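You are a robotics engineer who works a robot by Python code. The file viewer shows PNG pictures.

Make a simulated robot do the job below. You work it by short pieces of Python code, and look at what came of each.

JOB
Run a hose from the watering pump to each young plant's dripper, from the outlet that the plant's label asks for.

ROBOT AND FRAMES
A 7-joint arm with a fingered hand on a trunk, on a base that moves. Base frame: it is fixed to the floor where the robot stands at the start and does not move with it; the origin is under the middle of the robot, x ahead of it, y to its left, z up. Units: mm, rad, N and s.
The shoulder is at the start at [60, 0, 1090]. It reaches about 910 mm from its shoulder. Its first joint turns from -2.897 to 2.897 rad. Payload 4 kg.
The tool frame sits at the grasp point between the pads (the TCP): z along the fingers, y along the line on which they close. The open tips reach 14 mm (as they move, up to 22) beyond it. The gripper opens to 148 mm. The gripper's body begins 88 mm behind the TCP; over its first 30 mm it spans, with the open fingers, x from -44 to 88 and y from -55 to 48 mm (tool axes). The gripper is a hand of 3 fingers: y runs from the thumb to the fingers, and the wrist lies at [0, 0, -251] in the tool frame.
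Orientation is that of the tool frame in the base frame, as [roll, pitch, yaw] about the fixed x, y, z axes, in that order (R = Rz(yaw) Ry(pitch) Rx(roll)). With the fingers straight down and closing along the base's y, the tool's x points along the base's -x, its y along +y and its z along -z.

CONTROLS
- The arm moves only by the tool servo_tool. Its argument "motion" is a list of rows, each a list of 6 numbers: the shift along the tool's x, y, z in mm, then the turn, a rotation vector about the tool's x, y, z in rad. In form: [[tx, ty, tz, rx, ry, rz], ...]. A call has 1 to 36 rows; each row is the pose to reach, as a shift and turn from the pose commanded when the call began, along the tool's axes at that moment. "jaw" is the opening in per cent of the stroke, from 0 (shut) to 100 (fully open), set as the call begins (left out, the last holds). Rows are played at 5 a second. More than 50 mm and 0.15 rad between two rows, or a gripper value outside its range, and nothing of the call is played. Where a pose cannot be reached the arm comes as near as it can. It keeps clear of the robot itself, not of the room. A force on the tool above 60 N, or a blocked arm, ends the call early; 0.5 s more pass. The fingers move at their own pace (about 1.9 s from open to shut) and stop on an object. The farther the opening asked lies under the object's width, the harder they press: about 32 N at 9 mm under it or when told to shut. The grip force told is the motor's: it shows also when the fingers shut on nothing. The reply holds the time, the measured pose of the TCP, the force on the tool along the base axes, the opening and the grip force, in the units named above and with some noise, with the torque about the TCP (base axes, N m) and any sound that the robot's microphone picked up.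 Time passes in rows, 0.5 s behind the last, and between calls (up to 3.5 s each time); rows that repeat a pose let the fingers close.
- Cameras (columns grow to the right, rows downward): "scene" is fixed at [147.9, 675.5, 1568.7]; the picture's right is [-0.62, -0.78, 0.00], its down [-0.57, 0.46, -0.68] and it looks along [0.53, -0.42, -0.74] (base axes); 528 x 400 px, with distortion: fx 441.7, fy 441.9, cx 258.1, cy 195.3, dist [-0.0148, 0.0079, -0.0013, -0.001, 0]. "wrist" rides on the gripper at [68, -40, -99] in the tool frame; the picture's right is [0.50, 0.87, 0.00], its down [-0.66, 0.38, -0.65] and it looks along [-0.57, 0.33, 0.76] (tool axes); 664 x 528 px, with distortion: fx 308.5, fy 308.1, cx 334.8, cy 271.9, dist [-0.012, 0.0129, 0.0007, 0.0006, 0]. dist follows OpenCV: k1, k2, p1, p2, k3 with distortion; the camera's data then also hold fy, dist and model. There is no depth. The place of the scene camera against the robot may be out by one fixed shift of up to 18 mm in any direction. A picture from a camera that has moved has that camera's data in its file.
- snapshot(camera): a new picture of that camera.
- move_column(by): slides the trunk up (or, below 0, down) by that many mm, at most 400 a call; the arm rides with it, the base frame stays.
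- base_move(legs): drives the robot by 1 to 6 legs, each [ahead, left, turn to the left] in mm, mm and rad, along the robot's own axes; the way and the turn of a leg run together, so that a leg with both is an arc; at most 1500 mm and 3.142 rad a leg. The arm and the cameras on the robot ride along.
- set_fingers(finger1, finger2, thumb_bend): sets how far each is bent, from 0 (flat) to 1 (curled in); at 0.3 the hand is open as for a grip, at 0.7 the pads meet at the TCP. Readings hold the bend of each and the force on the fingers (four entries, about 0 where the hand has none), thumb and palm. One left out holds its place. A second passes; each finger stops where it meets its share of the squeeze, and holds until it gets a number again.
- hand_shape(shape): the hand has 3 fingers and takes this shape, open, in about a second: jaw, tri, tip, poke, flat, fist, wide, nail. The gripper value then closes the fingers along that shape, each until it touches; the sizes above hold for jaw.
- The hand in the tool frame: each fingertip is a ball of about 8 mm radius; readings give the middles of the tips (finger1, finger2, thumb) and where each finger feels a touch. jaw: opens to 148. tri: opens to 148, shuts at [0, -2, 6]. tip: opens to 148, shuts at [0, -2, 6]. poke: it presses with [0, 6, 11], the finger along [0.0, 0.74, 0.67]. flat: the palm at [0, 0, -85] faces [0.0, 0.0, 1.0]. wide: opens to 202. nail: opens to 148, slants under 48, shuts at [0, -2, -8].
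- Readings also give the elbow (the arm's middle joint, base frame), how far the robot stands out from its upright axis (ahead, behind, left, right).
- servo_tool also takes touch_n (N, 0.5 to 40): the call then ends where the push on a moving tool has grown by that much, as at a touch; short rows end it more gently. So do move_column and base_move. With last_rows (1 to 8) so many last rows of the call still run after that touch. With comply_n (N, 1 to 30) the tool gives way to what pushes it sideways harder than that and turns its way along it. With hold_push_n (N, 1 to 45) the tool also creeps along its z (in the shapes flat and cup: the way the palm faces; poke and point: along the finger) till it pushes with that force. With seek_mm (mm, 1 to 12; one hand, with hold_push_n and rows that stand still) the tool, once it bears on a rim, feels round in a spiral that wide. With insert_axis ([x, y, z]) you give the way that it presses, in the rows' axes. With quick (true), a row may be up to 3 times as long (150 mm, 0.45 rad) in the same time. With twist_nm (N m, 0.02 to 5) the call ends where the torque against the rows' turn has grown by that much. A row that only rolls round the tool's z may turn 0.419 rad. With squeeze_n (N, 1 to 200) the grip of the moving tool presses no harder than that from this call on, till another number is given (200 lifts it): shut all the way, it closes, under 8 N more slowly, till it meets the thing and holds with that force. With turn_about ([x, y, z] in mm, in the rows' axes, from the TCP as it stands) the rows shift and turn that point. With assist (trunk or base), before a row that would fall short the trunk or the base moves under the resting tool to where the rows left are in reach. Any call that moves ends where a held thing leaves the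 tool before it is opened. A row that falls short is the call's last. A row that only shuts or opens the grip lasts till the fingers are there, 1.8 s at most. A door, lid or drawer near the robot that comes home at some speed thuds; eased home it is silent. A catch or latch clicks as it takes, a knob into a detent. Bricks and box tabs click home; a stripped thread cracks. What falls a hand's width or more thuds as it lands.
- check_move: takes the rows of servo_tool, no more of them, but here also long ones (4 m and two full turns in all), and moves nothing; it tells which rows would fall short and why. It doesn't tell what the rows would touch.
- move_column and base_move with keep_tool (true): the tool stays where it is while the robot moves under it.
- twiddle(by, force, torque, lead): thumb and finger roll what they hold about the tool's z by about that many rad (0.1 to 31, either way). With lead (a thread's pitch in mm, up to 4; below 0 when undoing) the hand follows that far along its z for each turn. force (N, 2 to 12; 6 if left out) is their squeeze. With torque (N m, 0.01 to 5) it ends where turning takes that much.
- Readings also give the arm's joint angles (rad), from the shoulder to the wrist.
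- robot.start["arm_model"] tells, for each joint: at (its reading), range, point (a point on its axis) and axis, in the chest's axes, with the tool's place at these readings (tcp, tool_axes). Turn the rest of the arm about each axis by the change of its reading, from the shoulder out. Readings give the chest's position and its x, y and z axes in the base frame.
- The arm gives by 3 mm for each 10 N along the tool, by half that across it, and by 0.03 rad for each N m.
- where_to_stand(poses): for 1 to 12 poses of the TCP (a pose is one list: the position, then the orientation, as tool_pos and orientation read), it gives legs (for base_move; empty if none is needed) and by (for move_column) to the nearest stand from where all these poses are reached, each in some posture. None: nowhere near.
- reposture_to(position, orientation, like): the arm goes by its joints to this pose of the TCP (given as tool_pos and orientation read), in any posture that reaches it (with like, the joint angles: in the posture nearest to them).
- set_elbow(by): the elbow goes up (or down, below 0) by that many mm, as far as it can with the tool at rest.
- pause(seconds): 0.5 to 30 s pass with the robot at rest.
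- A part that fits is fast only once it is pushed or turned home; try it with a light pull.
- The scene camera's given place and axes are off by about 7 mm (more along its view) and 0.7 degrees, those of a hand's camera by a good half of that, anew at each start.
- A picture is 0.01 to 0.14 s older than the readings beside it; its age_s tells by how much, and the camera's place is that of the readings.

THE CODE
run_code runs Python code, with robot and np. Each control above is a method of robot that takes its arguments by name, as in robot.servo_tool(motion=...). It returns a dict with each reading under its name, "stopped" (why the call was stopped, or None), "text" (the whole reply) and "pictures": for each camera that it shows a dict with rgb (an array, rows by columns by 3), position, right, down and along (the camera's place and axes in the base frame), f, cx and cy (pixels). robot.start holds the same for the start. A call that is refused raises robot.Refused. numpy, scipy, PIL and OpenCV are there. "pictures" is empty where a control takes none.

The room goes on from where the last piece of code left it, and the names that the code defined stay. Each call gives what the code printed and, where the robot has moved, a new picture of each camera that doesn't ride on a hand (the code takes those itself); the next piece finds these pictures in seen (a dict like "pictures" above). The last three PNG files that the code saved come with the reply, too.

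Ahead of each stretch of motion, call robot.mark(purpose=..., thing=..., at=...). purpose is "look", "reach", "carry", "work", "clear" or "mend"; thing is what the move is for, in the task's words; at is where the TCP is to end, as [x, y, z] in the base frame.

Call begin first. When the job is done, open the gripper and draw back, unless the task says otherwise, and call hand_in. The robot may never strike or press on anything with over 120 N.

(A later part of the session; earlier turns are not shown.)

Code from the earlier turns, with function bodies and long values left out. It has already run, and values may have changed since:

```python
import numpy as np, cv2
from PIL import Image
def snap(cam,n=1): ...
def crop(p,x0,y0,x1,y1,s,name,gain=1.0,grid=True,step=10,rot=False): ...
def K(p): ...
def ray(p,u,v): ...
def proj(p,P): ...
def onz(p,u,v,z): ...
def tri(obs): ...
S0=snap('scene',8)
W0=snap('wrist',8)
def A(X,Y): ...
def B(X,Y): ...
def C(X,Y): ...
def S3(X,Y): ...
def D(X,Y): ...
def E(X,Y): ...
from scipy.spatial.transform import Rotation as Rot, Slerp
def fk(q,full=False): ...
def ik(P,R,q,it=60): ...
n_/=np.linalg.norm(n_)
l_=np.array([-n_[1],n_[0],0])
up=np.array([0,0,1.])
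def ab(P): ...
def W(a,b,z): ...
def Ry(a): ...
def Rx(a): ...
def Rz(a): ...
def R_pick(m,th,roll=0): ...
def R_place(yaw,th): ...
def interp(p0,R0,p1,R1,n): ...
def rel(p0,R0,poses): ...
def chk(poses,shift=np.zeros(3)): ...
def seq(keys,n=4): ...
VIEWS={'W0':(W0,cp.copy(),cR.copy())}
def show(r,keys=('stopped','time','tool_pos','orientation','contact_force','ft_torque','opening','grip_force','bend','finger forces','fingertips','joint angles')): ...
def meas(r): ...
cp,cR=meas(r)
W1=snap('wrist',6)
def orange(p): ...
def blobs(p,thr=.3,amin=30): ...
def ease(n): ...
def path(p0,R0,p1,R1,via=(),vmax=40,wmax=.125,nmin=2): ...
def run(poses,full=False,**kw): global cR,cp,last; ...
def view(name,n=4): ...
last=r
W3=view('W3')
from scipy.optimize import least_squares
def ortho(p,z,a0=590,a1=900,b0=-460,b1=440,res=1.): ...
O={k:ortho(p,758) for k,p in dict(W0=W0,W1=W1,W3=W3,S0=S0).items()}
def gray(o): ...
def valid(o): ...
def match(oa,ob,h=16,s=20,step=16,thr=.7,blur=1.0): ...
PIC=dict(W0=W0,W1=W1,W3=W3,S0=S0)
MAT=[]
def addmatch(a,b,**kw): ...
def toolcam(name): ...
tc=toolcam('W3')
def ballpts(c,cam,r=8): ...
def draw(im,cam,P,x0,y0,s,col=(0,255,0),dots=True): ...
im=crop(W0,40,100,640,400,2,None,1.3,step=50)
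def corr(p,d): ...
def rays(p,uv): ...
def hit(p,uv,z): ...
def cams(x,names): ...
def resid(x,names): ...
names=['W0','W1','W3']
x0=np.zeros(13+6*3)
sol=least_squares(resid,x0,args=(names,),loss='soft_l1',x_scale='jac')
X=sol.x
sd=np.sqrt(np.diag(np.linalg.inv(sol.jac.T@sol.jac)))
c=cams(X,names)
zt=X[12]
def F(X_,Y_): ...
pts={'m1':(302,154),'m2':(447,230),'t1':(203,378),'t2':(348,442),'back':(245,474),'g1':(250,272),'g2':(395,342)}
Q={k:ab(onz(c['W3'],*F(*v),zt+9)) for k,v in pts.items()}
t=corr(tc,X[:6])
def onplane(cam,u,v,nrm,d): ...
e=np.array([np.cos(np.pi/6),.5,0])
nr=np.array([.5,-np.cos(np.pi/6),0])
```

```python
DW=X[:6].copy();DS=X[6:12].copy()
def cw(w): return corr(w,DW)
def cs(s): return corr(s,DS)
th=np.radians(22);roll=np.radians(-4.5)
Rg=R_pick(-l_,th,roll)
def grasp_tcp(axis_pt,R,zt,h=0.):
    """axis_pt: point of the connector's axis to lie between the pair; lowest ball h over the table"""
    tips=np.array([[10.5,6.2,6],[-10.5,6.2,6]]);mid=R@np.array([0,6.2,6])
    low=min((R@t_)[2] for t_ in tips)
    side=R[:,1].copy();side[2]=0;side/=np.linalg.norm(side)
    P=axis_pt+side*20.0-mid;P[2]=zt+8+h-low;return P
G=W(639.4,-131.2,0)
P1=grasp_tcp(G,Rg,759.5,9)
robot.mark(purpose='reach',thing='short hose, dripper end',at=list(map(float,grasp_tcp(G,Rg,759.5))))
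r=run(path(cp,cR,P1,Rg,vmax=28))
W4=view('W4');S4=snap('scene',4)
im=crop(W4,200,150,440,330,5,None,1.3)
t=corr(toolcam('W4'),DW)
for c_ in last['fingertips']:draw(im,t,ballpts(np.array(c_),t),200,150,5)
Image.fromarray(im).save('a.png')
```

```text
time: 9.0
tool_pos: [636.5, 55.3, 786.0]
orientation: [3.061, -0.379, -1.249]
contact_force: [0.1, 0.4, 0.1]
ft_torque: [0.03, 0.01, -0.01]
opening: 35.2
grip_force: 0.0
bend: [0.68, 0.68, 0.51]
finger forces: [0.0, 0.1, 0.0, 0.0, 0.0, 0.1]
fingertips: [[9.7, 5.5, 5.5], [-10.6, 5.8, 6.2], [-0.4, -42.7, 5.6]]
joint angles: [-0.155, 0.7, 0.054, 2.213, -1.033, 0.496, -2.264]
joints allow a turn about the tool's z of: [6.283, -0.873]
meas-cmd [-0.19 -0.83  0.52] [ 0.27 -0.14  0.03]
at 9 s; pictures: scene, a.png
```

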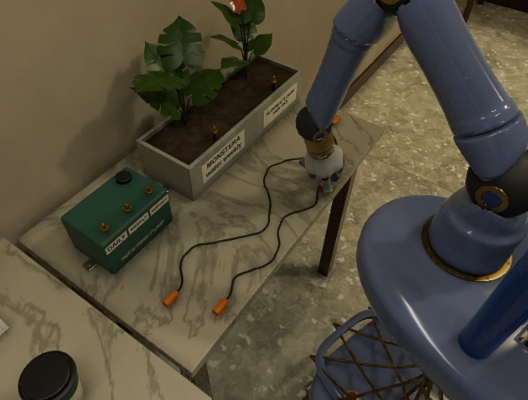

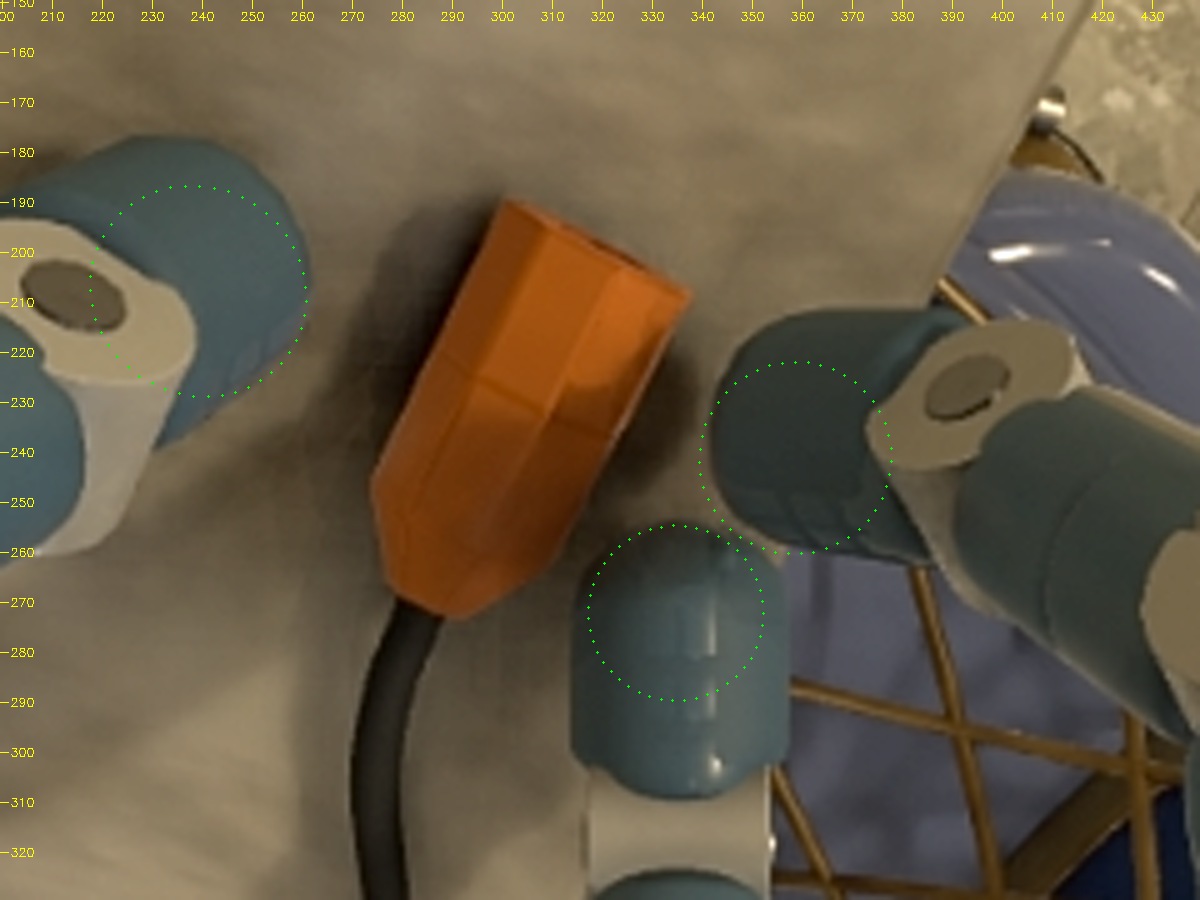

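```python
def G4(X_,Y_): return (200+X_/5-.5,150+Y_/5-.5)
p4={'m1':(505,198),'m2':(692,294),'t1':(371,487),'t2':(552,572),'back':(422,605),'g1':(445,350),'g2':(625,438)}
for k in p4:
    P,e_=tri([(cw(W3),*F(*pts[k])),(cw(W4),*G4(*p4[k]))]);print(k,ab(P),e_,ab(onz(cw(W4),*G4(*p4[k]),769)))
for z in (766,768,770,772):
    w3=np.linalg.norm(onz(cw(W3),*F(*pts['m1']),z)-onz(cw(W3),*F(*pts['m2']),z));w4=np.linalg.norm(onz(cw(W4),*G4(*p4['m1']),z)-onz(cw(W4),*G4(*p4['m2']),z));print(z,w3,w4)
mp,mR=meas(last);print([ab(mp+mR@np.array(c_)) for c_ in last['fingertips']])
```

```text
m1 [ 648.98 -148.21  773.76] [0.0, 0.0] [ 648.04 -147.86  769.  ]
m2 [ 631.04 -148.35  774.19] [0.1, 0.1] [ 629.31 -147.89  769.  ]
t1 [ 648.35 -120.87  772.68] [0.0, 0.0] [ 647.57 -119.89  769.  ]
t2 [ 631.21 -121.71  776.91] [0.5, 0.5] [ 628.79 -119.04  769.  ]
back [ 639.57 -112.8   773.11] [0.1, 0.1] [ 638.55 -111.3   769.  ]
g1 [ 648.58 -134.64  775.65] [0.4, 0.4] [ 646.98 -133.89  769.  ]
g2 [ 630.96 -134.72  775.92] [0.0, 0.0] [ 628.57 -133.52  769.  ]
766 18.662344479501037 19.162752304119525
768 18.49718263041733 18.880646641350523
770 18.332020781333405 18.598540978581525
772 18.166858932249703 18.31643531581263
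[array([ 620.01, -140.74,  784.91]), array([ 619.08, -122.15,  776.77]), array([ 667.78, -131.36,  777.47])]
at 9 s; pictures: none, as the robot has not moved
```

```python
p_start=cp.copy()
ps=[(cp+n_*min(1,.25*i)-up*0.8*i,cR) for i in range(1,16)]
r=run(ps,touch_n=2.0,full=True)
W5=view('W5')
im=crop(W5,200,150,440,330,5,None,1.3)
t=corr(toolcam('W5'),DW)
for c_ in last['fingertips']:draw(im,t,ballpts(np.array(c_),t),200,150,5)
Image.fromarray(im).save('a.png')
mp,mR=meas(last);print([ab(mp+mR@np.array(c_)) for c_ in last['fingertips']])
```

```text
time: 11.7
tool_pos: [638.0, 55.9, 778.8]
orientation: [3.062, -0.38, -1.251]
contact_force: [0.4, -1.4, 0.8]
ft_torque: [0.05, -0.03, -0.01]
opening: 34.9
grip_force: 1.0
shape: fingers
bend: [0.68, 0.68, 0.51]
finger forces: [0.0, 0.0, 0.0, 0.1, 1.1, 0.0]
fingertips: [[9.7, 5.5, 5.5], [-10.6, 5.8, 6.2], [-0.4, -42.7, 5.6]]
touch: [-, -, [-4.5, -45.7, 13.7]]
joint angles: [-0.168, 0.723, 0.042, 2.204, -1.051, 0.483, -2.239]
elbow: [527.3, 117.5, 1320.3]
joints allow a turn about the tool's z of: [6.283, -0.873]
trunk travel left (down, up): [-525.0, 65.0]
robot x, y, heading: [222.2, 75.2, 0.001]
stands out: [495.0, 354.0, 338.0, 311.0]
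chest position: [220.9, 76.4, 1089.1]
chest axes: [[1.0, 0.0015, 0.0], [-0.0015, 1.0, -0.0001], [0.0, 0.0001, 1.0]]
stopped in row 11: the force on the tool changed by as much as was asked; the commanded pose now lies on the row's line, as far along as the tool got
meas-cmd [0. 0. 0.] [0. 0. 0.]
[array([ 621.6 , -140.59,  777.71]), array([ 620.71, -122.01,  769.56]), array([ 669.39, -131.29,  770.31])]
at 12 s; pictures: scene, a.png
```

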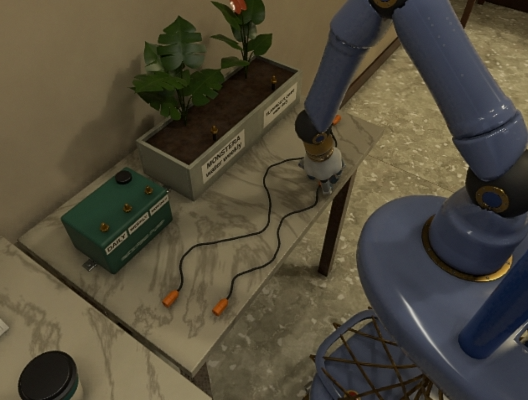

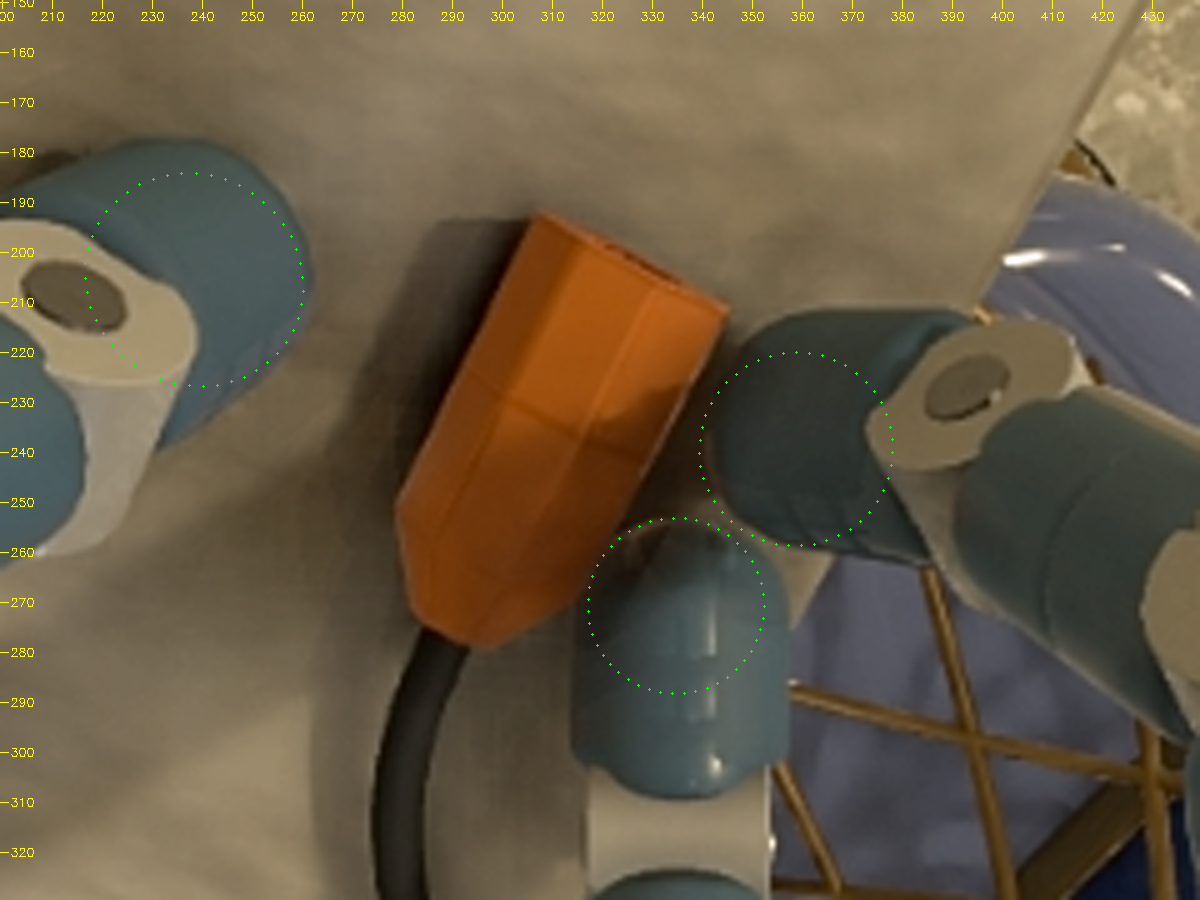

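```python
ZT=761.
print(ab(mp+mR@np.array([-4.5,-45.7,13.7])))
r=robot.set_fingers(finger1=0.697,finger2=0.697,thumb_bend=0.70);last=r;show(r,None)
W6=view('W6')
def handpic(w,name,fn='a.png',box=(200,150,440,330),s=5):
    im=crop(w,*box,s,None,1.3);t=corr(toolcam(name),DW)
    for c_ in last['fingertips']:draw(im,t,ballpts(np.array(c_),t),box[0],box[1],s)
    Image.fromarray(im).save(fn)
handpic(W6,'W6')
```

```text
[ 671.72 -130.5   761.07]
time: 13.0
tool_pos: [637.4, 57.2, 778.8]
orientation: [3.057, -0.386, -1.249]
contact_force: [-0.3, 1.0, 2.3]
mean force: [0.46, 0.39, 2.03]
ft_torque: [0.03, -0.06, 0.0]
opening: 17.2
grip_force: 4.1
shape: fingers
bend: [0.69, 0.69, 0.62]
finger forces: [0.5, 2.4, 0.0, 0.0, 5.9, 0.1]
fingertips: [[9.5, 4.8, 5.5], [-8.7, 5.2, 6.0], [0.6, -26.1, 6.8]]
touch: [[8.5, -2.3, 8.1], [-8.0, -0.6, 7.3], [-3.4, -24.9, 12.1]]
joint angles: [-0.169, 0.723, 0.045, 2.201, -1.045, 0.494, -2.243]
elbow: [527.4, 119.6, 1319.3]
trunk travel left (down, up): [-525.0, 65.0]
robot x, y, heading: [222.2, 75.2, 0.001]
stands out: [495.0, 354.0, 339.0, 311.0]
chest position: [220.8, 76.5, 1089.1]
chest axes: [[1.0, 0.0015, 0.0001], [-0.0015, 1.0, -0.0001], [-0.0001, 0.0001, 1.0]]
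at 13 s; pictures: scene, a.png
```

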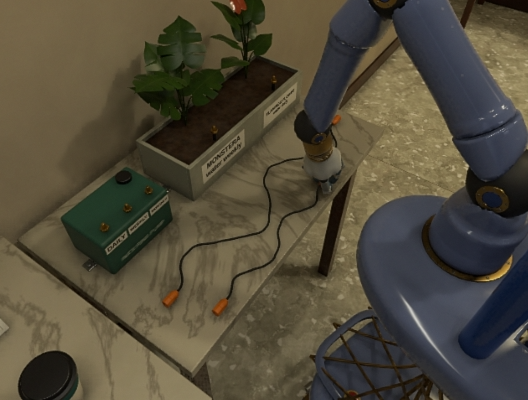

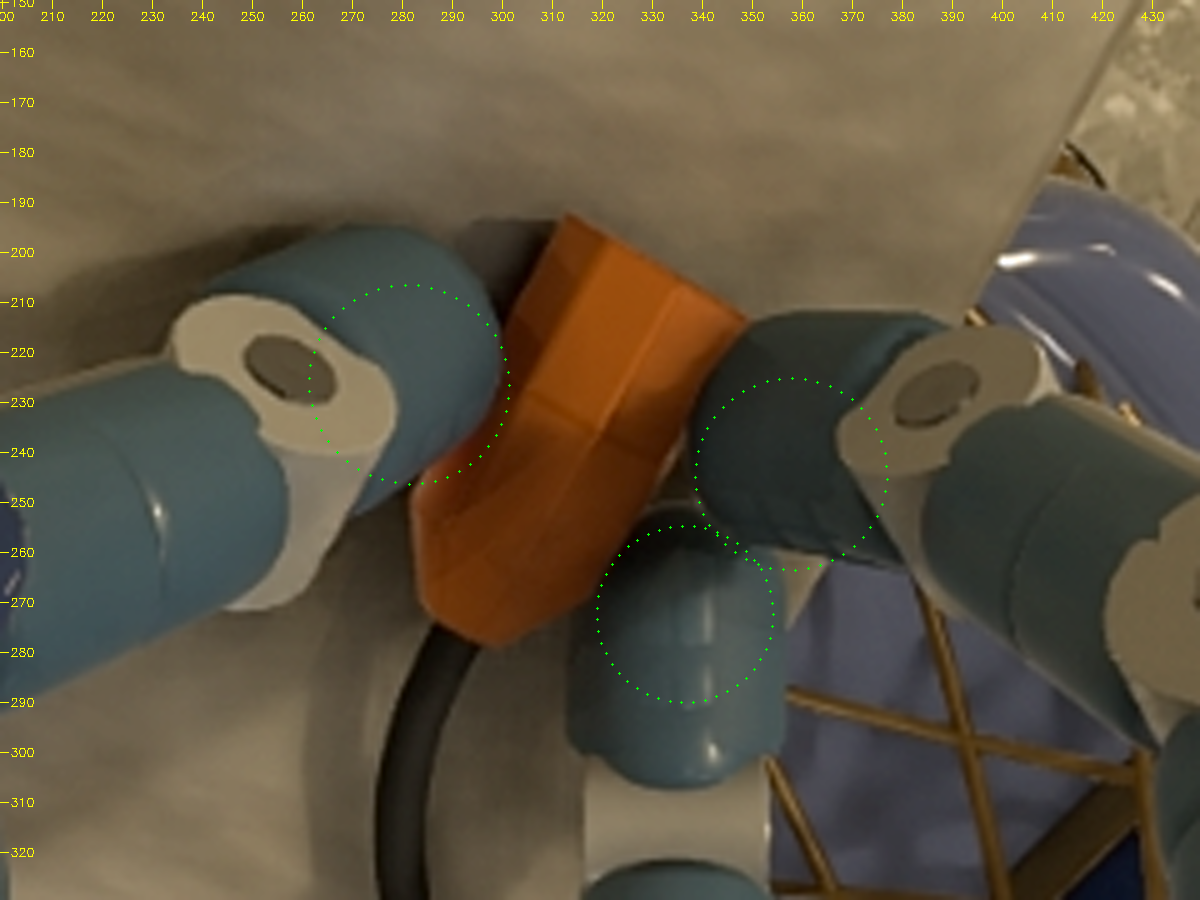

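```python
robot.mark(purpose='carry',thing='short hose connector to the Monstera dripper',at=list(map(float,W(897,-21,935))))
ps=[(cp+up*z,cR) for z in (1.5,4,9,16,24,30)]
r=run(ps,full=True)
W7=view('W7');handpic(W7,'W7')
```

```text
time: 15.0
tool_pos: [639.0, 55.0, 806.6]
orientation: [3.055, -0.386, -1.249]
contact_force: [-0.1, -0.7, -0.5]
ft_torque: [-0.03, -0.03, -0.02]
opening: 16.0
grip_force: 7.2
shape: fingers
bend: [0.69, 0.7, 0.63]
finger forces: [3.5, 3.9, 0.0, 0.1, 7.5, 0.0]
fingertips: [[7.6, 5.1, 6.8], [-8.5, 3.9, 4.4], [0.1, -26.6, 8.8]]
touch: [[9.2, -0.9, 12.1], [-8.6, -1.0, 5.4], [-0.6, -19.3, 8.8]]
joint angles: [-0.122, 0.641, 0.098, 2.217, -0.976, 0.553, -2.335]
elbow: [508.0, 108.8, 1338.2]
joints allow a turn about the tool's z of: [6.283, -0.873]
trunk travel left (down, up): [-525.0, 65.0]
robot x, y, heading: [222.2, 75.2, 0.001]
stands out: [496.0, 354.0, 338.0, 311.0]
chest position: [221.0, 76.4, 1089.1]
chest axes: [[1.0, 0.0015, -0.0001], [-0.0015, 1.0, -0.0001], [0.0001, 0.0001, 1.0]]
meas-cmd [ 1.  -0.9 -2.2] [-0.44  0.24 -0.04]
at 15 s; pictures: scene, a.png
```

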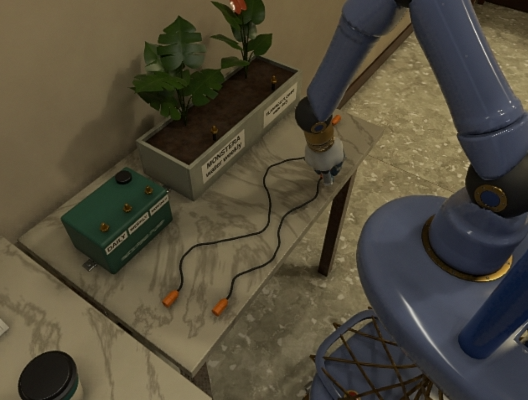

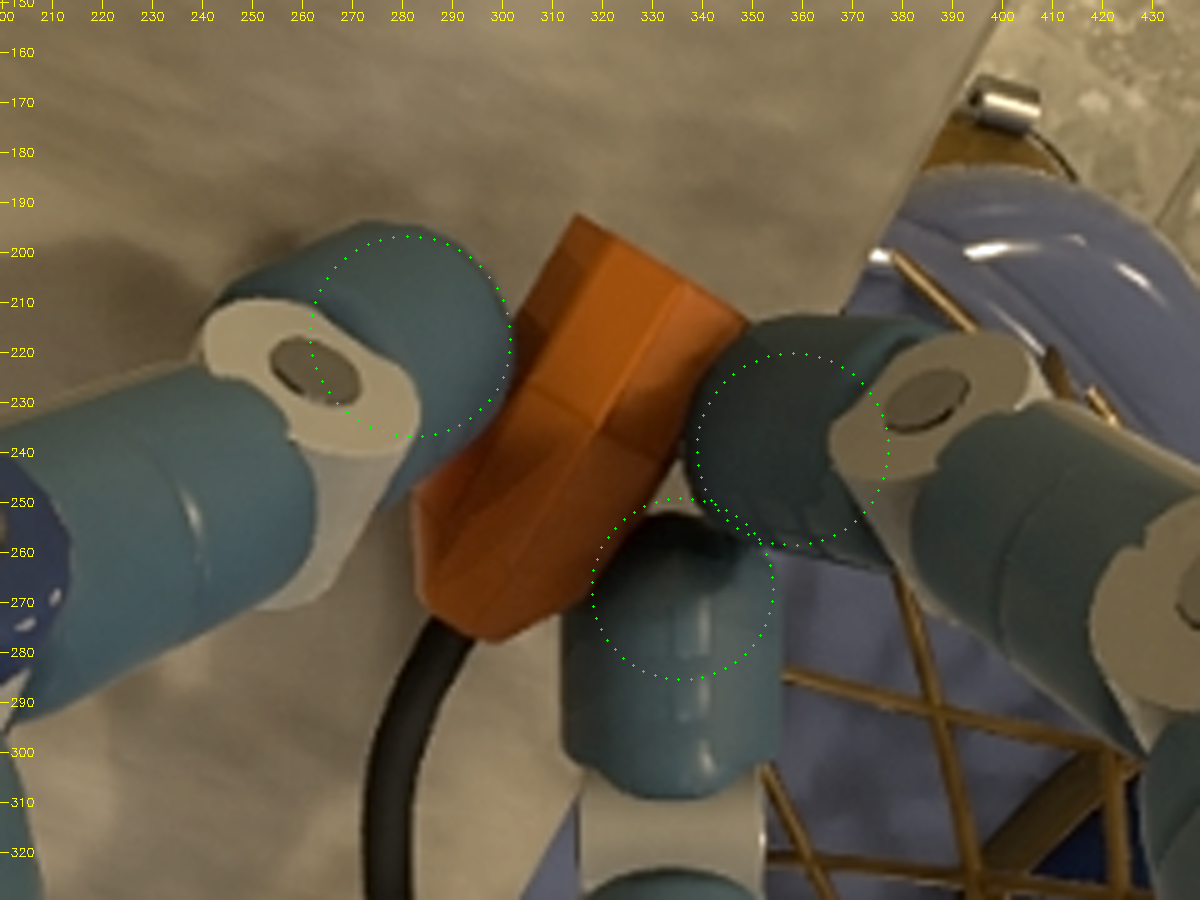

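```python
r=robot.set_fingers(thumb_bend=0.80);last=r;show(r,None)
W8=view('W8');handpic(W8,'W8')
```

```text
time: 15.9
tool_pos: [639.0, 55.1, 806.5]
orientation: [3.055, -0.386, -1.249]
contact_force: [-0.7, 0.3, 0.2]
mean force: [-0.08, 0.28, -0.19]
ft_torque: [0.0, 0.01, 0.01]
opening: 13.0
grip_force: 18.1
shape: fingers
bend: [0.67, 0.66, 0.67]
finger forces: [9.7, 8.2, 0.0, 0.0, 17.7, 0.1]
fingertips: [[10.2, 8.5, 7.1], [-7.4, 10.9, 8.6], [-0.1, -18.3, 8.7]]
touch: [[11.1, 3.3, 15.2], [-7.8, 4.6, 9.2], [0.3, -13.8, 9.5]]
joint angles: [-0.122, 0.642, 0.098, 2.215, -0.976, 0.553, -2.335]
elbow: [508.0, 108.8, 1338.2]
trunk travel left (down, up): [-525.0, 65.0]
robot x, y, heading: [222.2, 75.2, 0.001]
stands out: [496.0, 354.0, 338.0, 311.0]
chest position: [220.9, 76.4, 1089.1]
chest axes: [[1.0, 0.0015, -0.0001], [-0.0015, 1.0, -0.0001], [0.0001, 0.0001, 1.0]]
at 16 s; pictures: scene, a.png
```

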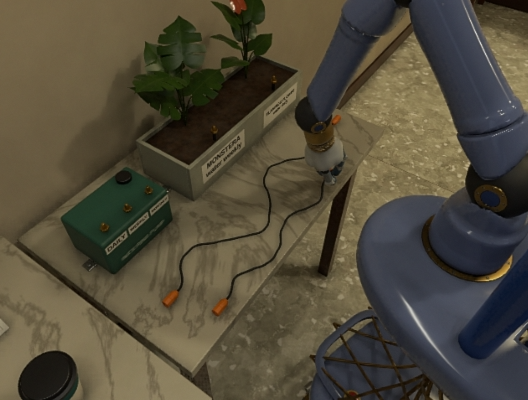

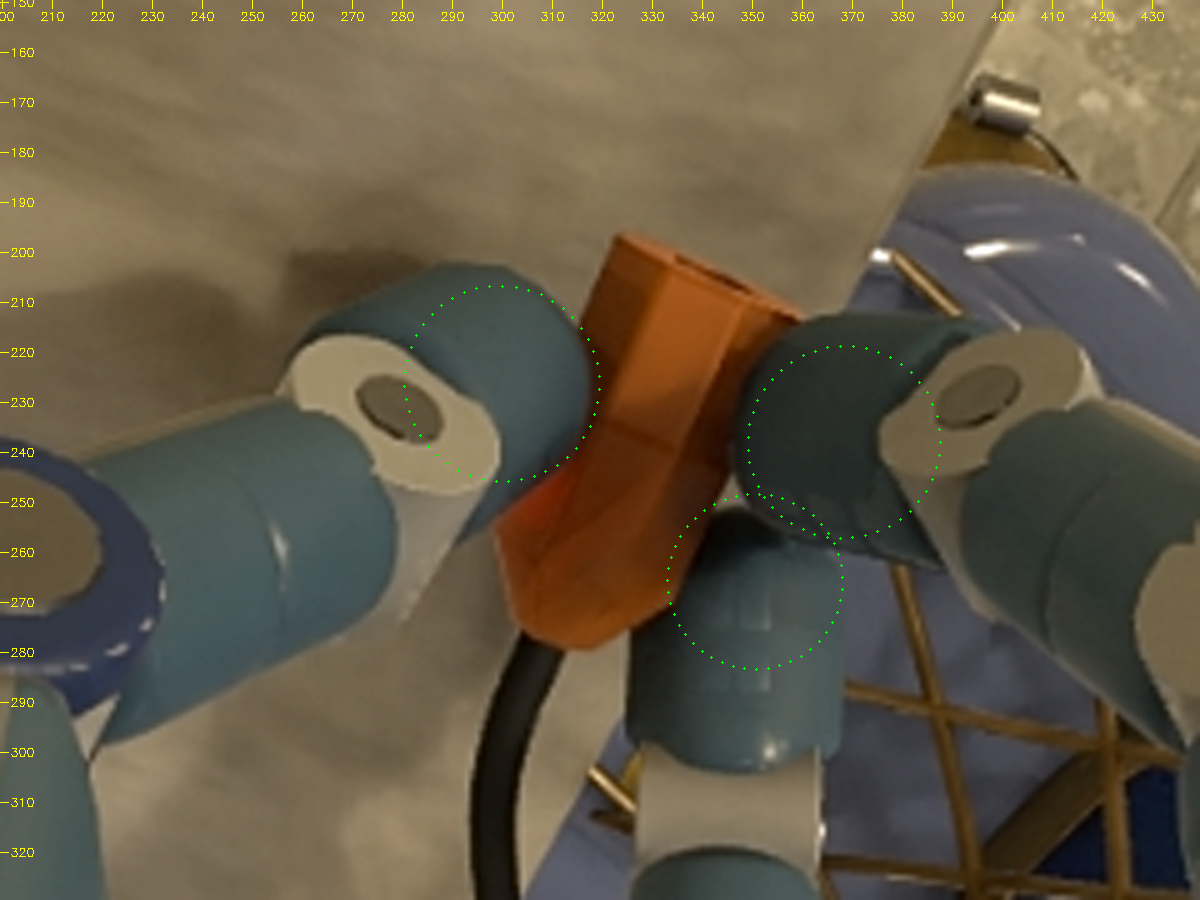

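```python
CR,CL,CG,CT,CB=9.2,27.5,14.4,36.3,4.4
def cverts(pm,Rc):
    """pm mouth centre; Rc columns: e1,e2, axis (mouth->hose)"""
    t=np.arange(8)*np.pi/4;ring=np.stack([np.cos(t),np.sin(t),0*t],1)
    return [pm+(ring*r+[0,0,s])@Rc.T for r,s in((CR,0),(CR,CG),(CR,CL),(CB,CT))]
def cedges(pm,Rc,cam):
    V=cverts(pm,Rc);eye=cam['position'];ctr=pm+Rc[:,2]*15
    def vis(a,b,c):
        nn=np.cross(b-a,c-a);nn*=np.sign(nn@(a-ctr));return nn@(eye-a)/np.linalg.norm(nn)/np.linalg.norm(eye-a)
    side=[vis(V[0][k],V[0][(k+1)%8],V[2][k]) for k in range(8)];tap=[vis(V[2][k],V[2][(k+1)%8],V[3][k]) for k in range(8)]
    mo=-Rc[:,2]@(eye-pm)/np.linalg.norm(eye-pm);bk=Rc[:,2]@(eye-pm-Rc[:,2]*CT)/np.linalg.norm(eye-pm)
    E=[]
    def add(a,b,f1,f2,inner=True):
        if f1>0 and f2>0:
            if inner and min(f1,f2)>.12:E.append((a,b,'in'))
        elif f1>0 or f2>0:E.append((a,b,'sil'))
    for k in range(8):
        j=(k+1)%8
        add((0,k),(2,k),side[k],side[k-1]);add((2,k),(3,k),tap[k],tap[k-1],False)
        add((0,k),(0,j),side[k],mo);add((2,k),(2,j),side[k],tap[k],False);add((3,k),(3,j),tap[k],bk,False)
        if side[k]>.3:E.append(((1,k),(1,j),'gr'))
    return V,E
from scipy.ndimage import map_coordinates
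def cfit(cam,pm,Rc,iters=(8,5,4,3,2,2),prior=None):
    im=cam['rgb'].astype(float);lum=np.log(im[...,0]+im[...,1]+10);org=(im[...,0]-im[...,2])/(im[...,0]+im[...,2]+12)
    og=(im[...,0]-im[...,1])/(im[...,0]+im[...,1]+12)
    fing=(im[...,2]>im[...,0]*.85).astype(float)
    mc=lambda I,uv:map_coordinates(I,[uv[...,1],uv[...,0]],order=1)
    for w in iters:
        V,E=cedges(pm,Rc,cam);obs=[];c2=proj(cam,pm+Rc[:,2]*15)
        for a,b,kind in E:
            A_,B_=V[a[0]][a[1]],V[b[0]][b[1]];ua,ub=proj(cam,np.array([A_,B_]));L=np.linalg.norm(ub-ua)
            if L<4:continue
            nr=np.array([ua[1]-ub[1],ub[0]-ua[0]])/L
            if nr@((ua+ub)/2-c2)<0:nr=-nr
            for s in np.linspace(.15,.85,max(2,int(L/4))):
                u=ua+(ub-ua)*s;tt=np.arange(-w,w+.01,.25);line=u+tt[:,None]*nr
                if kind=='sil':
                    g=mc(og,line-nr*1.)-mc(og,line+nr*1.);i=g.argmax()
                    if g[i]<.05 or mc(fing,(line[i]+nr*3)[None])[0]>.3 or mc(og,(line[i]-nr*2.5)[None])[0]<.2:continue
                    gl=np.abs(mc(lum,line-nr*.6)-mc(lum,line+nr*.6));near=np.abs(tt-tt[i])<=1.25
                    if gl[near].max()>.12:i=np.where(near,gl,0).argmax()
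                    wt=1
                else:
                    if min(mc(og,np.array([u-nr*3,u+nr*3])))<.2:continue
                    g=np.abs(mc(lum,line-nr*.7)-mc(lum,line+nr*.7)) if kind=='in' else (mc(lum,line-nr*1.5)+mc(lum,line+nr*1.5))/2-mc(lum,line)
                    g=g*(mc(og,line-nr*2)>.2)*(mc(og,line+nr*2)>.2);i=g.argmax()
                    if g[i]<.03:continue
                    wt=.8
                if i in(0,len(tt)-1):continue
                obs.append((a,b,s,line[i],nr,wt))
        def f(d):
            V=cverts(pm+d[:3],Rc@Rot.from_rotvec(d[3:]).as_matrix())
            P=np.array([V[a[0]][a[1]]*(1-s)+V[b[0]][b[1]]*s for a,b,s,*_ in obs]);uv=proj(cam,P)
            return np.r_[[(q-o[3])@o[4]*o[5] for q,o in zip(uv,obs)],d[:3]/8,d[3:]/.2]
        so=least_squares(f,np.zeros(6),loss='cauchy',f_scale=max(.6,w/4));pm=pm+so.x[:3];Rc=Rc@Rot.from_rotvec(so.x[3:]).as_matrix()
    return pm,Rc,len(obs),np.median(np.abs(so.fun[:-6]))
def cdraw(im,cam,pm,Rc,x0,y0,s):
    V,E=cedges(pm,Rc,cam)
    for a,b,k in E:draw(im,cam,np.array([V[a[0]][a[1]],V[b[0]][b[1]]]),x0,y0,s,(0,255,255) if k=='sil' else (255,255,255),False)
def frame(axis,spin=0):
    axis=axis/np.linalg.norm(axis);e1=np.cross(axis,[0.01,0.02,1.] if abs(axis[2])<.8 else [1.,0,0]);e1/=np.linalg.norm(e1)
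    return np.stack([e1,np.cross(axis,e1),axis],1)@Rz(spin)
def cbest(cam,pm,axis):
    out=[cfit(cam,pm,frame(axis,s)) for s in np.radians([0,11,22,33])]
    return min(out,key=lambda o:(o[3]+.15)/o[2])
ims=[]
for nm in('W3','W4','W5'):
    cam=cw(VIEWS[nm][0]);pm,Rc,k,e_=cbest(cam,W(639,-148,770),l_);print(nm,ab(pm),ab(Rc[:,2]),k,e_)
im=crop(W5,260,170,380,300,7,None,1.3);cdraw(im,cam,pm,Rc,260,170,7);ims.append(im)
t=corr(toolcam('W8'),DW);ax0=-np.array([np.cos(th),0,np.sin(th)])
pm,Rc,k,e_=cbest(t,np.array([0,-5.5,9])-ax0*16,ax0);print(pm,Rc[:,2],k,e_,ax0)
im=crop(W8,270,170,390,300,7,None,1.3);cdraw(im,t,pm,Rc,270,170,7);ims.append(im)
Image.fromarray(np.hstack(ims)).save('a.png')
for c_ in last['fingertips']:
    d=np.array(c_)-pm;s=d@Rc[:,2];print(s,np.linalg.norm(d-s*Rc[:,2]),d-s*Rc[:,2])
```

```text
W3 [ 639.49 -148.76  769.78] [-0.01  1.   -0.02] 70 0.31521142199984287
W4 [ 638.42 -148.    767.59] [-0.01  1.    0.05] 95 0.5622628424552759
W5 [ 638.65 -148.    768.24] [-0.01  1.    0.05] 96 0.5496261578456554
[10.97 -4.87 22.36] [-0.92  0.09 -0.39] 66 0.36519766141670107 [-0.93 -0.   -0.37]
7.790969647975044 18.749073202836247 [  6.38  12.69 -12.24]
23.57301954408541 14.822081359615707 [ 3.27 13.7  -4.63]
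14.263761924773814 16.906482284755505 [  2.02 -14.68  -8.13]
at 16 s; pictures: a.png
```

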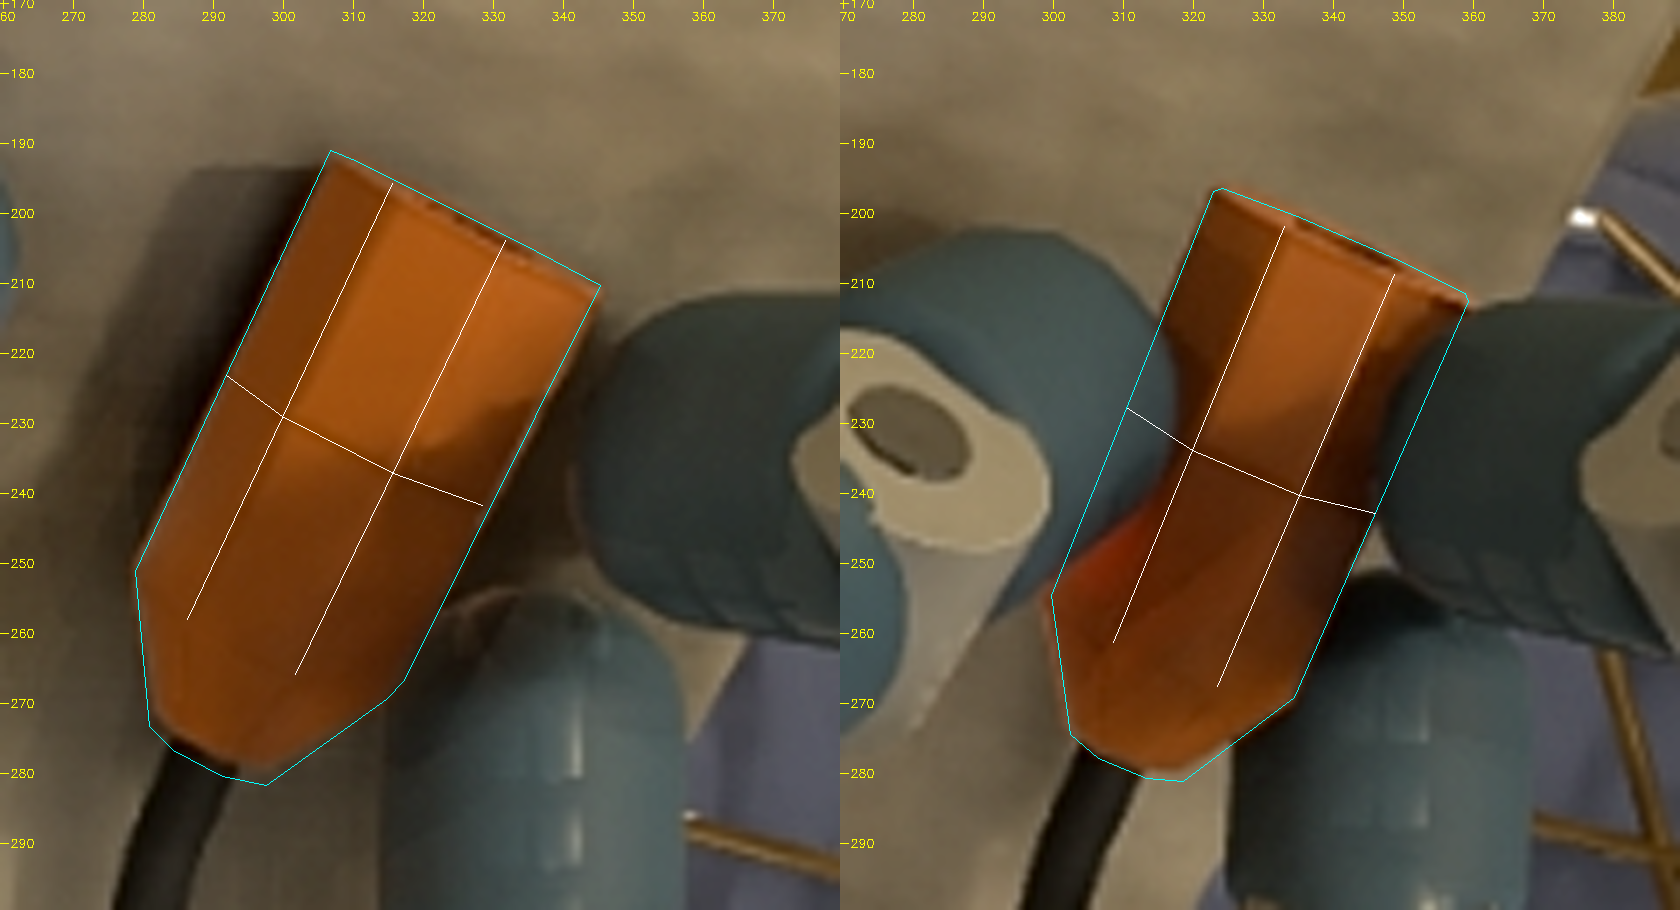

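```python
CR,CL,CG,CT,CB=9.05,27.0,14.0,35.0,4.3
ims=[]
for nm in('W3','W4','W5'):
    cam=cw(VIEWS[nm][0]);pm,Rc,k,e_=cbest(cam,W(639,-148,770),l_);print(nm,ab(pm),ab(Rc[:,2]),k,e_)
im=crop(W5,260,170,380,300,7,None,1.3);cdraw(im,cam,pm,Rc,260,170,7);ims.append(im)
pm,Rc,k,e_=cbest(t,np.array([0,-5.5,9])-ax0*16,ax0);print(pm,Rc[:,2],k,e_,ax0)
im=crop(W8,270,170,390,300,7,None,1.3);cdraw(im,t,pm,Rc,270,170,7);ims.append(im)
Image.fromarray(np.hstack(ims)).save('a.png')
for c_ in last['fingertips']:
    d=np.array(c_)-pm;s=d@Rc[:,2];print(s,np.linalg.norm(d-s*Rc[:,2]),d-s*Rc[:,2])
# dripper from the calibrated views
c=cams(X,names)
print('Monstera hex',*tri([(c['W0'],359.3,389),(c['W1'],395.5,314.5),(c['S0'],*B(170,568))]))
print('Monstera tip',*tri([(c['W0'],359.9,396),(c['W1'],396.8,322),(c['S0'],*B(169,534))]))
```

```text
W3 [ 639.86 -148.47  773.76] [-0.    1.    0.02] 69 0.24426157553469593
W4 [ 640.73 -149.31  775.6 ] [-0.02  1.   -0.02] 88 0.24451674853000394
W5 [ 640.61 -149.45  775.79] [-0.02  1.   -0.03] 82 0.21804538770035775
[13.16 -5.95 17.96] [-0.92  0.07 -0.39] 65 0.2536120246726933 [-0.93 -0.   -0.37]
7.924220822713249 16.51214585872338 [ 4.33 13.9  -7.79]
23.684251782735306 15.26595176051647 [ 1.21 15.22 -0.18]
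14.927085189290569 13.832376573796385 [  0.46 -13.38  -3.47]
Monstera hex [859.78 238.98 883.99] [0.4, 0.6, 0.6]
Monstera tip [859.29 238.77 899.13] [0.1, 0.8, 0.8]
at 16 s; pictures: a.png
```

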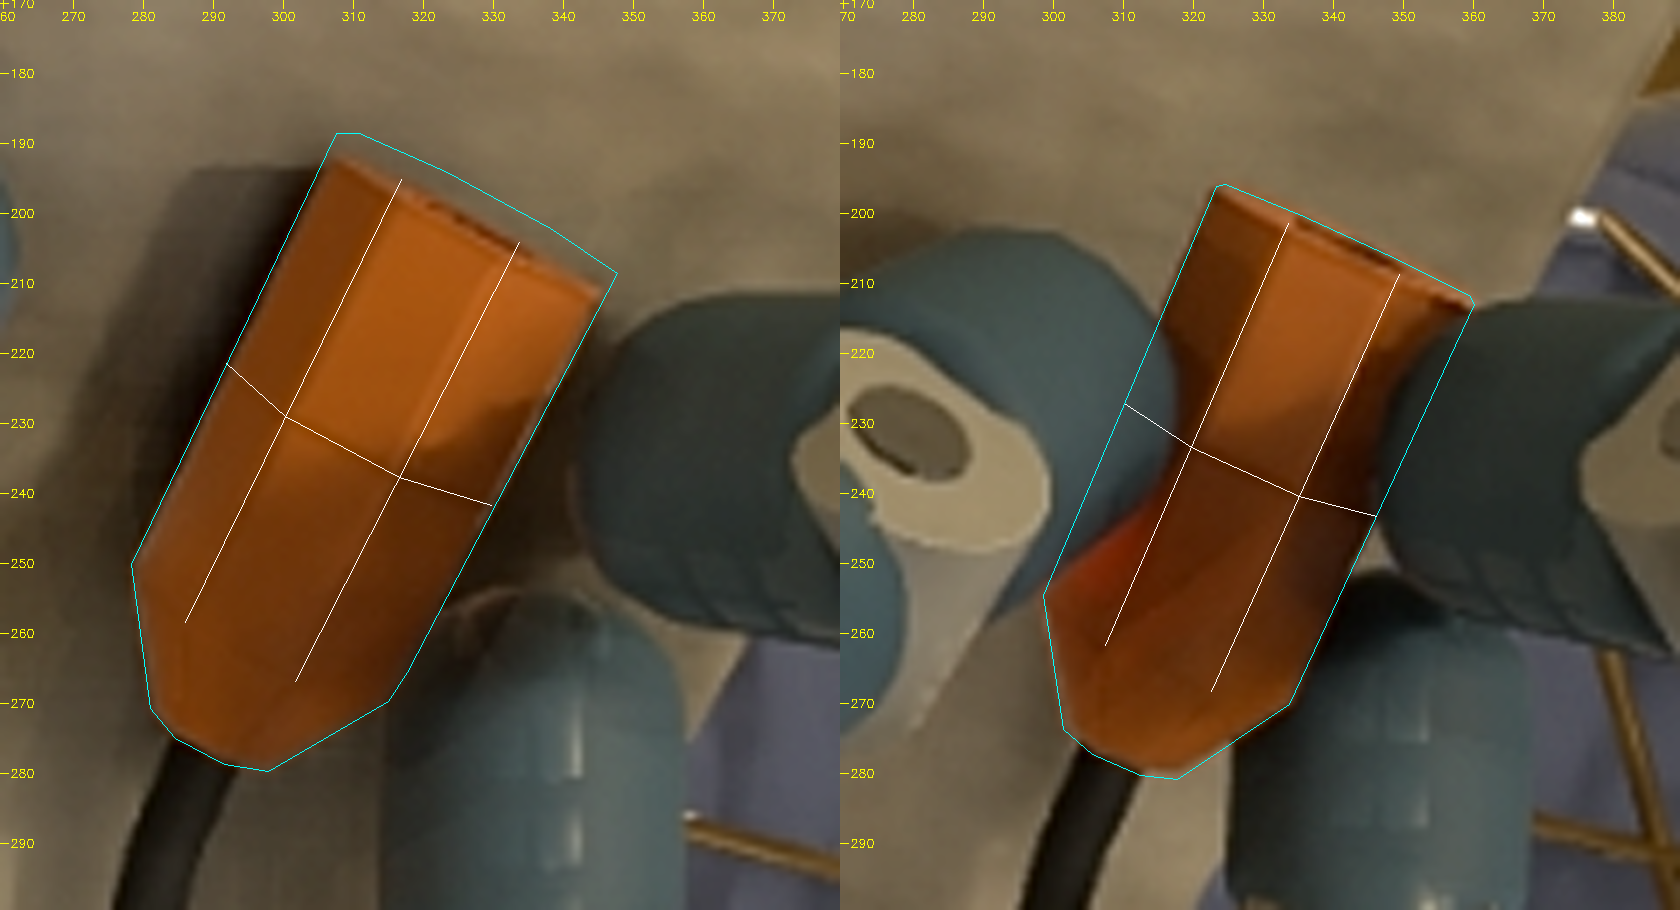

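```python
def R_upright(axis_t,yaw):
    """tool orientation that puts axis_t (mouth->hose) straight up, tool z heading yaw from the table normal"""
    a=axis_t/np.linalg.norm(axis_t);f=np.array([0,0,1.])-a*a[2];f/=np.linalg.norm(f)
    h=Rz(yaw)@n_
    return np.stack([h,np.cross(up,h),up],1)@np.stack([f,np.cross(a,f),a],1).T
def chest_of(r): return np.array(r['chest position'])
def ik0(P,R,q,j3=0.):
    for _ in range(25):
        q=q.copy();q[2]+=0.5*(j3-q[2]);q=ik(P,R,q,30)
    return q
def jpath(P1,R1,qguess,lift=0.,back=0.,j3=0.,vmax=38,wmax=.12,side=0.):
    ch=chest_of(last);qa=ik(cp-ch,cR,np.array(last['joint angles']));qb=ik0(P1-ch,R1,np.array(qguess,float),j3)
    for n in range(6,37):
        out=[]
        for s in ease(n):
            p,R=fk(qa+(qb-qa)*s)
            Cp=[cp,cp+(P1-cp)/3*np.array([back,back,1])+up*lift+l_*side,P1-(P1-cp)/3*np.array([1,1,0])+up*lift*.4+l_*side,P1]
            pb=(1-s)**3*Cp[0]+3*s*(1-s)**2*Cp[1]+3*s*s*(1-s)*Cp[2]+s**3*Cp[3]
            out.append((pb,R,p+ch))
        Ps=[cp]+[o[0] for o in out];Rs=[cR]+[o[1] for o in out]
        if np.linalg.norm(np.diff(Ps,axis=0),axis=1).max()<=vmax and max(Rot.from_matrix(a.T@b).magnitude() for a,b in zip(Rs,Rs[1:]))<=wmax:break
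    ps=[(o[0],o[1]) for o in out];ps[-1]=(P1,R1)
    return ps,qa,qb,out
def trace(ps):
    ch=chest_of(last);q=np.array(last['joint angles'])
    for p,R in ps:
        q=ik(p-ch,R,q);print(ab(p).round(),ab(R[:,2]),q)
HM,HA=pm.copy(),Rc[:,2].copy()
NIP=np.array([859.8,238.9,900.])
R1=R_upright(HA,np.radians(10));P1=NIP+up*32-n_*22-R1@HM
ps,qa,qb,out=jpath(P1,R1,[0,.7,0,2.1,0,-.8,-1.7],lift=40,back=.3)
print(len(ps),qa,qb);trace(ps)
print([ab(o[2]).round().tolist() for o in out[::3]])
print(robot.check_move(motion=rel(cp,cR,ps))['text'])
```

```text
22 [-0.12  0.63  0.1   2.22 -0.98  0.55 -2.33] [-0.15  0.59  0.    2.27 -0.37 -0.9  -1.39]
[ 629. -129.  816.] [-0.05 -0.34 -0.94] [-0.09  0.6   0.11  2.24 -0.95  0.52 -2.34]
[ 632. -127.  824.] [-0.03 -0.31 -0.95] [-0.05  0.56  0.13  2.25 -0.91  0.5  -2.36]
[ 636. -125.  833.] [ 0.   -0.27 -0.96] [-0.01  0.52  0.16  2.26 -0.86  0.47 -2.38]
[ 642. -122.  843.] [ 0.04 -0.22 -0.97] [ 0.05  0.49  0.19  2.27 -0.79  0.44 -2.41]
[ 649. -119.  854.] [ 0.08 -0.18 -0.98] [ 0.12  0.45  0.24  2.27 -0.71  0.41 -2.44]
[ 658. -114.  865.] [ 0.13 -0.13 -0.98] [ 0.19  0.42  0.29  2.27 -0.62  0.37 -2.48]
[ 668. -109.  877.] [ 0.18 -0.08 -0.98] [ 0.27  0.39  0.36  2.27 -0.53  0.34 -2.51]
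[ 680. -103.  888.] [ 0.24 -0.03 -0.97] [ 0.35  0.38  0.43  2.27 -0.42  0.31 -2.54]
[693. -97. 899.] [ 0.3   0.01 -0.95] [ 0.44  0.37  0.51  2.27 -0.32  0.27 -2.57]
[707. -90. 909.] [ 0.36  0.05 -0.93] [ 0.53  0.37  0.6   2.27 -0.23  0.22 -2.59]
[722. -82. 919.] [ 0.42  0.09 -0.9 ] [ 0.61  0.38  0.68  2.27 -0.15  0.17 -2.59]
[738. -75. 928.] [ 0.49  0.12 -0.86] [ 0.67  0.4   0.76  2.28 -0.08  0.1  -2.57]
[754. -67. 935.] [ 0.55  0.14 -0.82] [ 0.72  0.44  0.83  2.28 -0.03  0.03 -2.55]
[770. -59. 941.] [ 0.61  0.16 -0.77] [ 0.76  0.48  0.88  2.28  0.   -0.06 -2.52]
[785. -51. 946.] [ 0.67  0.18 -0.72] [ 0.77  0.53  0.92  2.29  0.03 -0.15 -2.49]
[799. -44. 950.] [ 0.72  0.18 -0.67] [ 0.78  0.59  0.95  2.29  0.05 -0.25 -2.46]
[813. -38. 952.] [ 0.77  0.19 -0.61] [ 0.78  0.65  0.98  2.29  0.06 -0.35 -2.43]
[825. -32. 953.] [ 0.81  0.18 -0.56] [ 0.77  0.72  0.99  2.29  0.06 -0.45 -2.41]
[835. -26. 954.] [ 0.84  0.18 -0.51] [ 0.75  0.78  1.    2.29  0.05 -0.54 -2.39]
[845. -22. 953.] [ 0.87  0.17 -0.46] [ 0.74  0.84  1.01  2.28  0.03 -0.63 -2.37]
[852. -18. 953.] [ 0.89  0.17 -0.42] [ 0.73  0.9   1.02  2.28  0.01 -0.7  -2.36]
[858. -15. 951.] [ 0.91  0.16 -0.39] [ 0.72  0.95  1.02  2.27 -0.01 -0.76 -2.34]
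[[632.0, -123.0, 806.0], [652.0, -95.0, 798.0], [686.0, -62.0, 797.0], [729.0, -31.0, 811.0], [774.0, -12.0, 840.0], [815.0, -5.0, 879.0], [843.0, -8.0, 920.0], [858.0, -15.0, 951.0]]
every row is in reach
fingertips at the last pose, as now bent (base frame): [[826.0, 242.0, 937.0], [833.0, 247.0, 953.0], [842.0, 220.0, 944.0]]
at 16 s; pictures: scene
```

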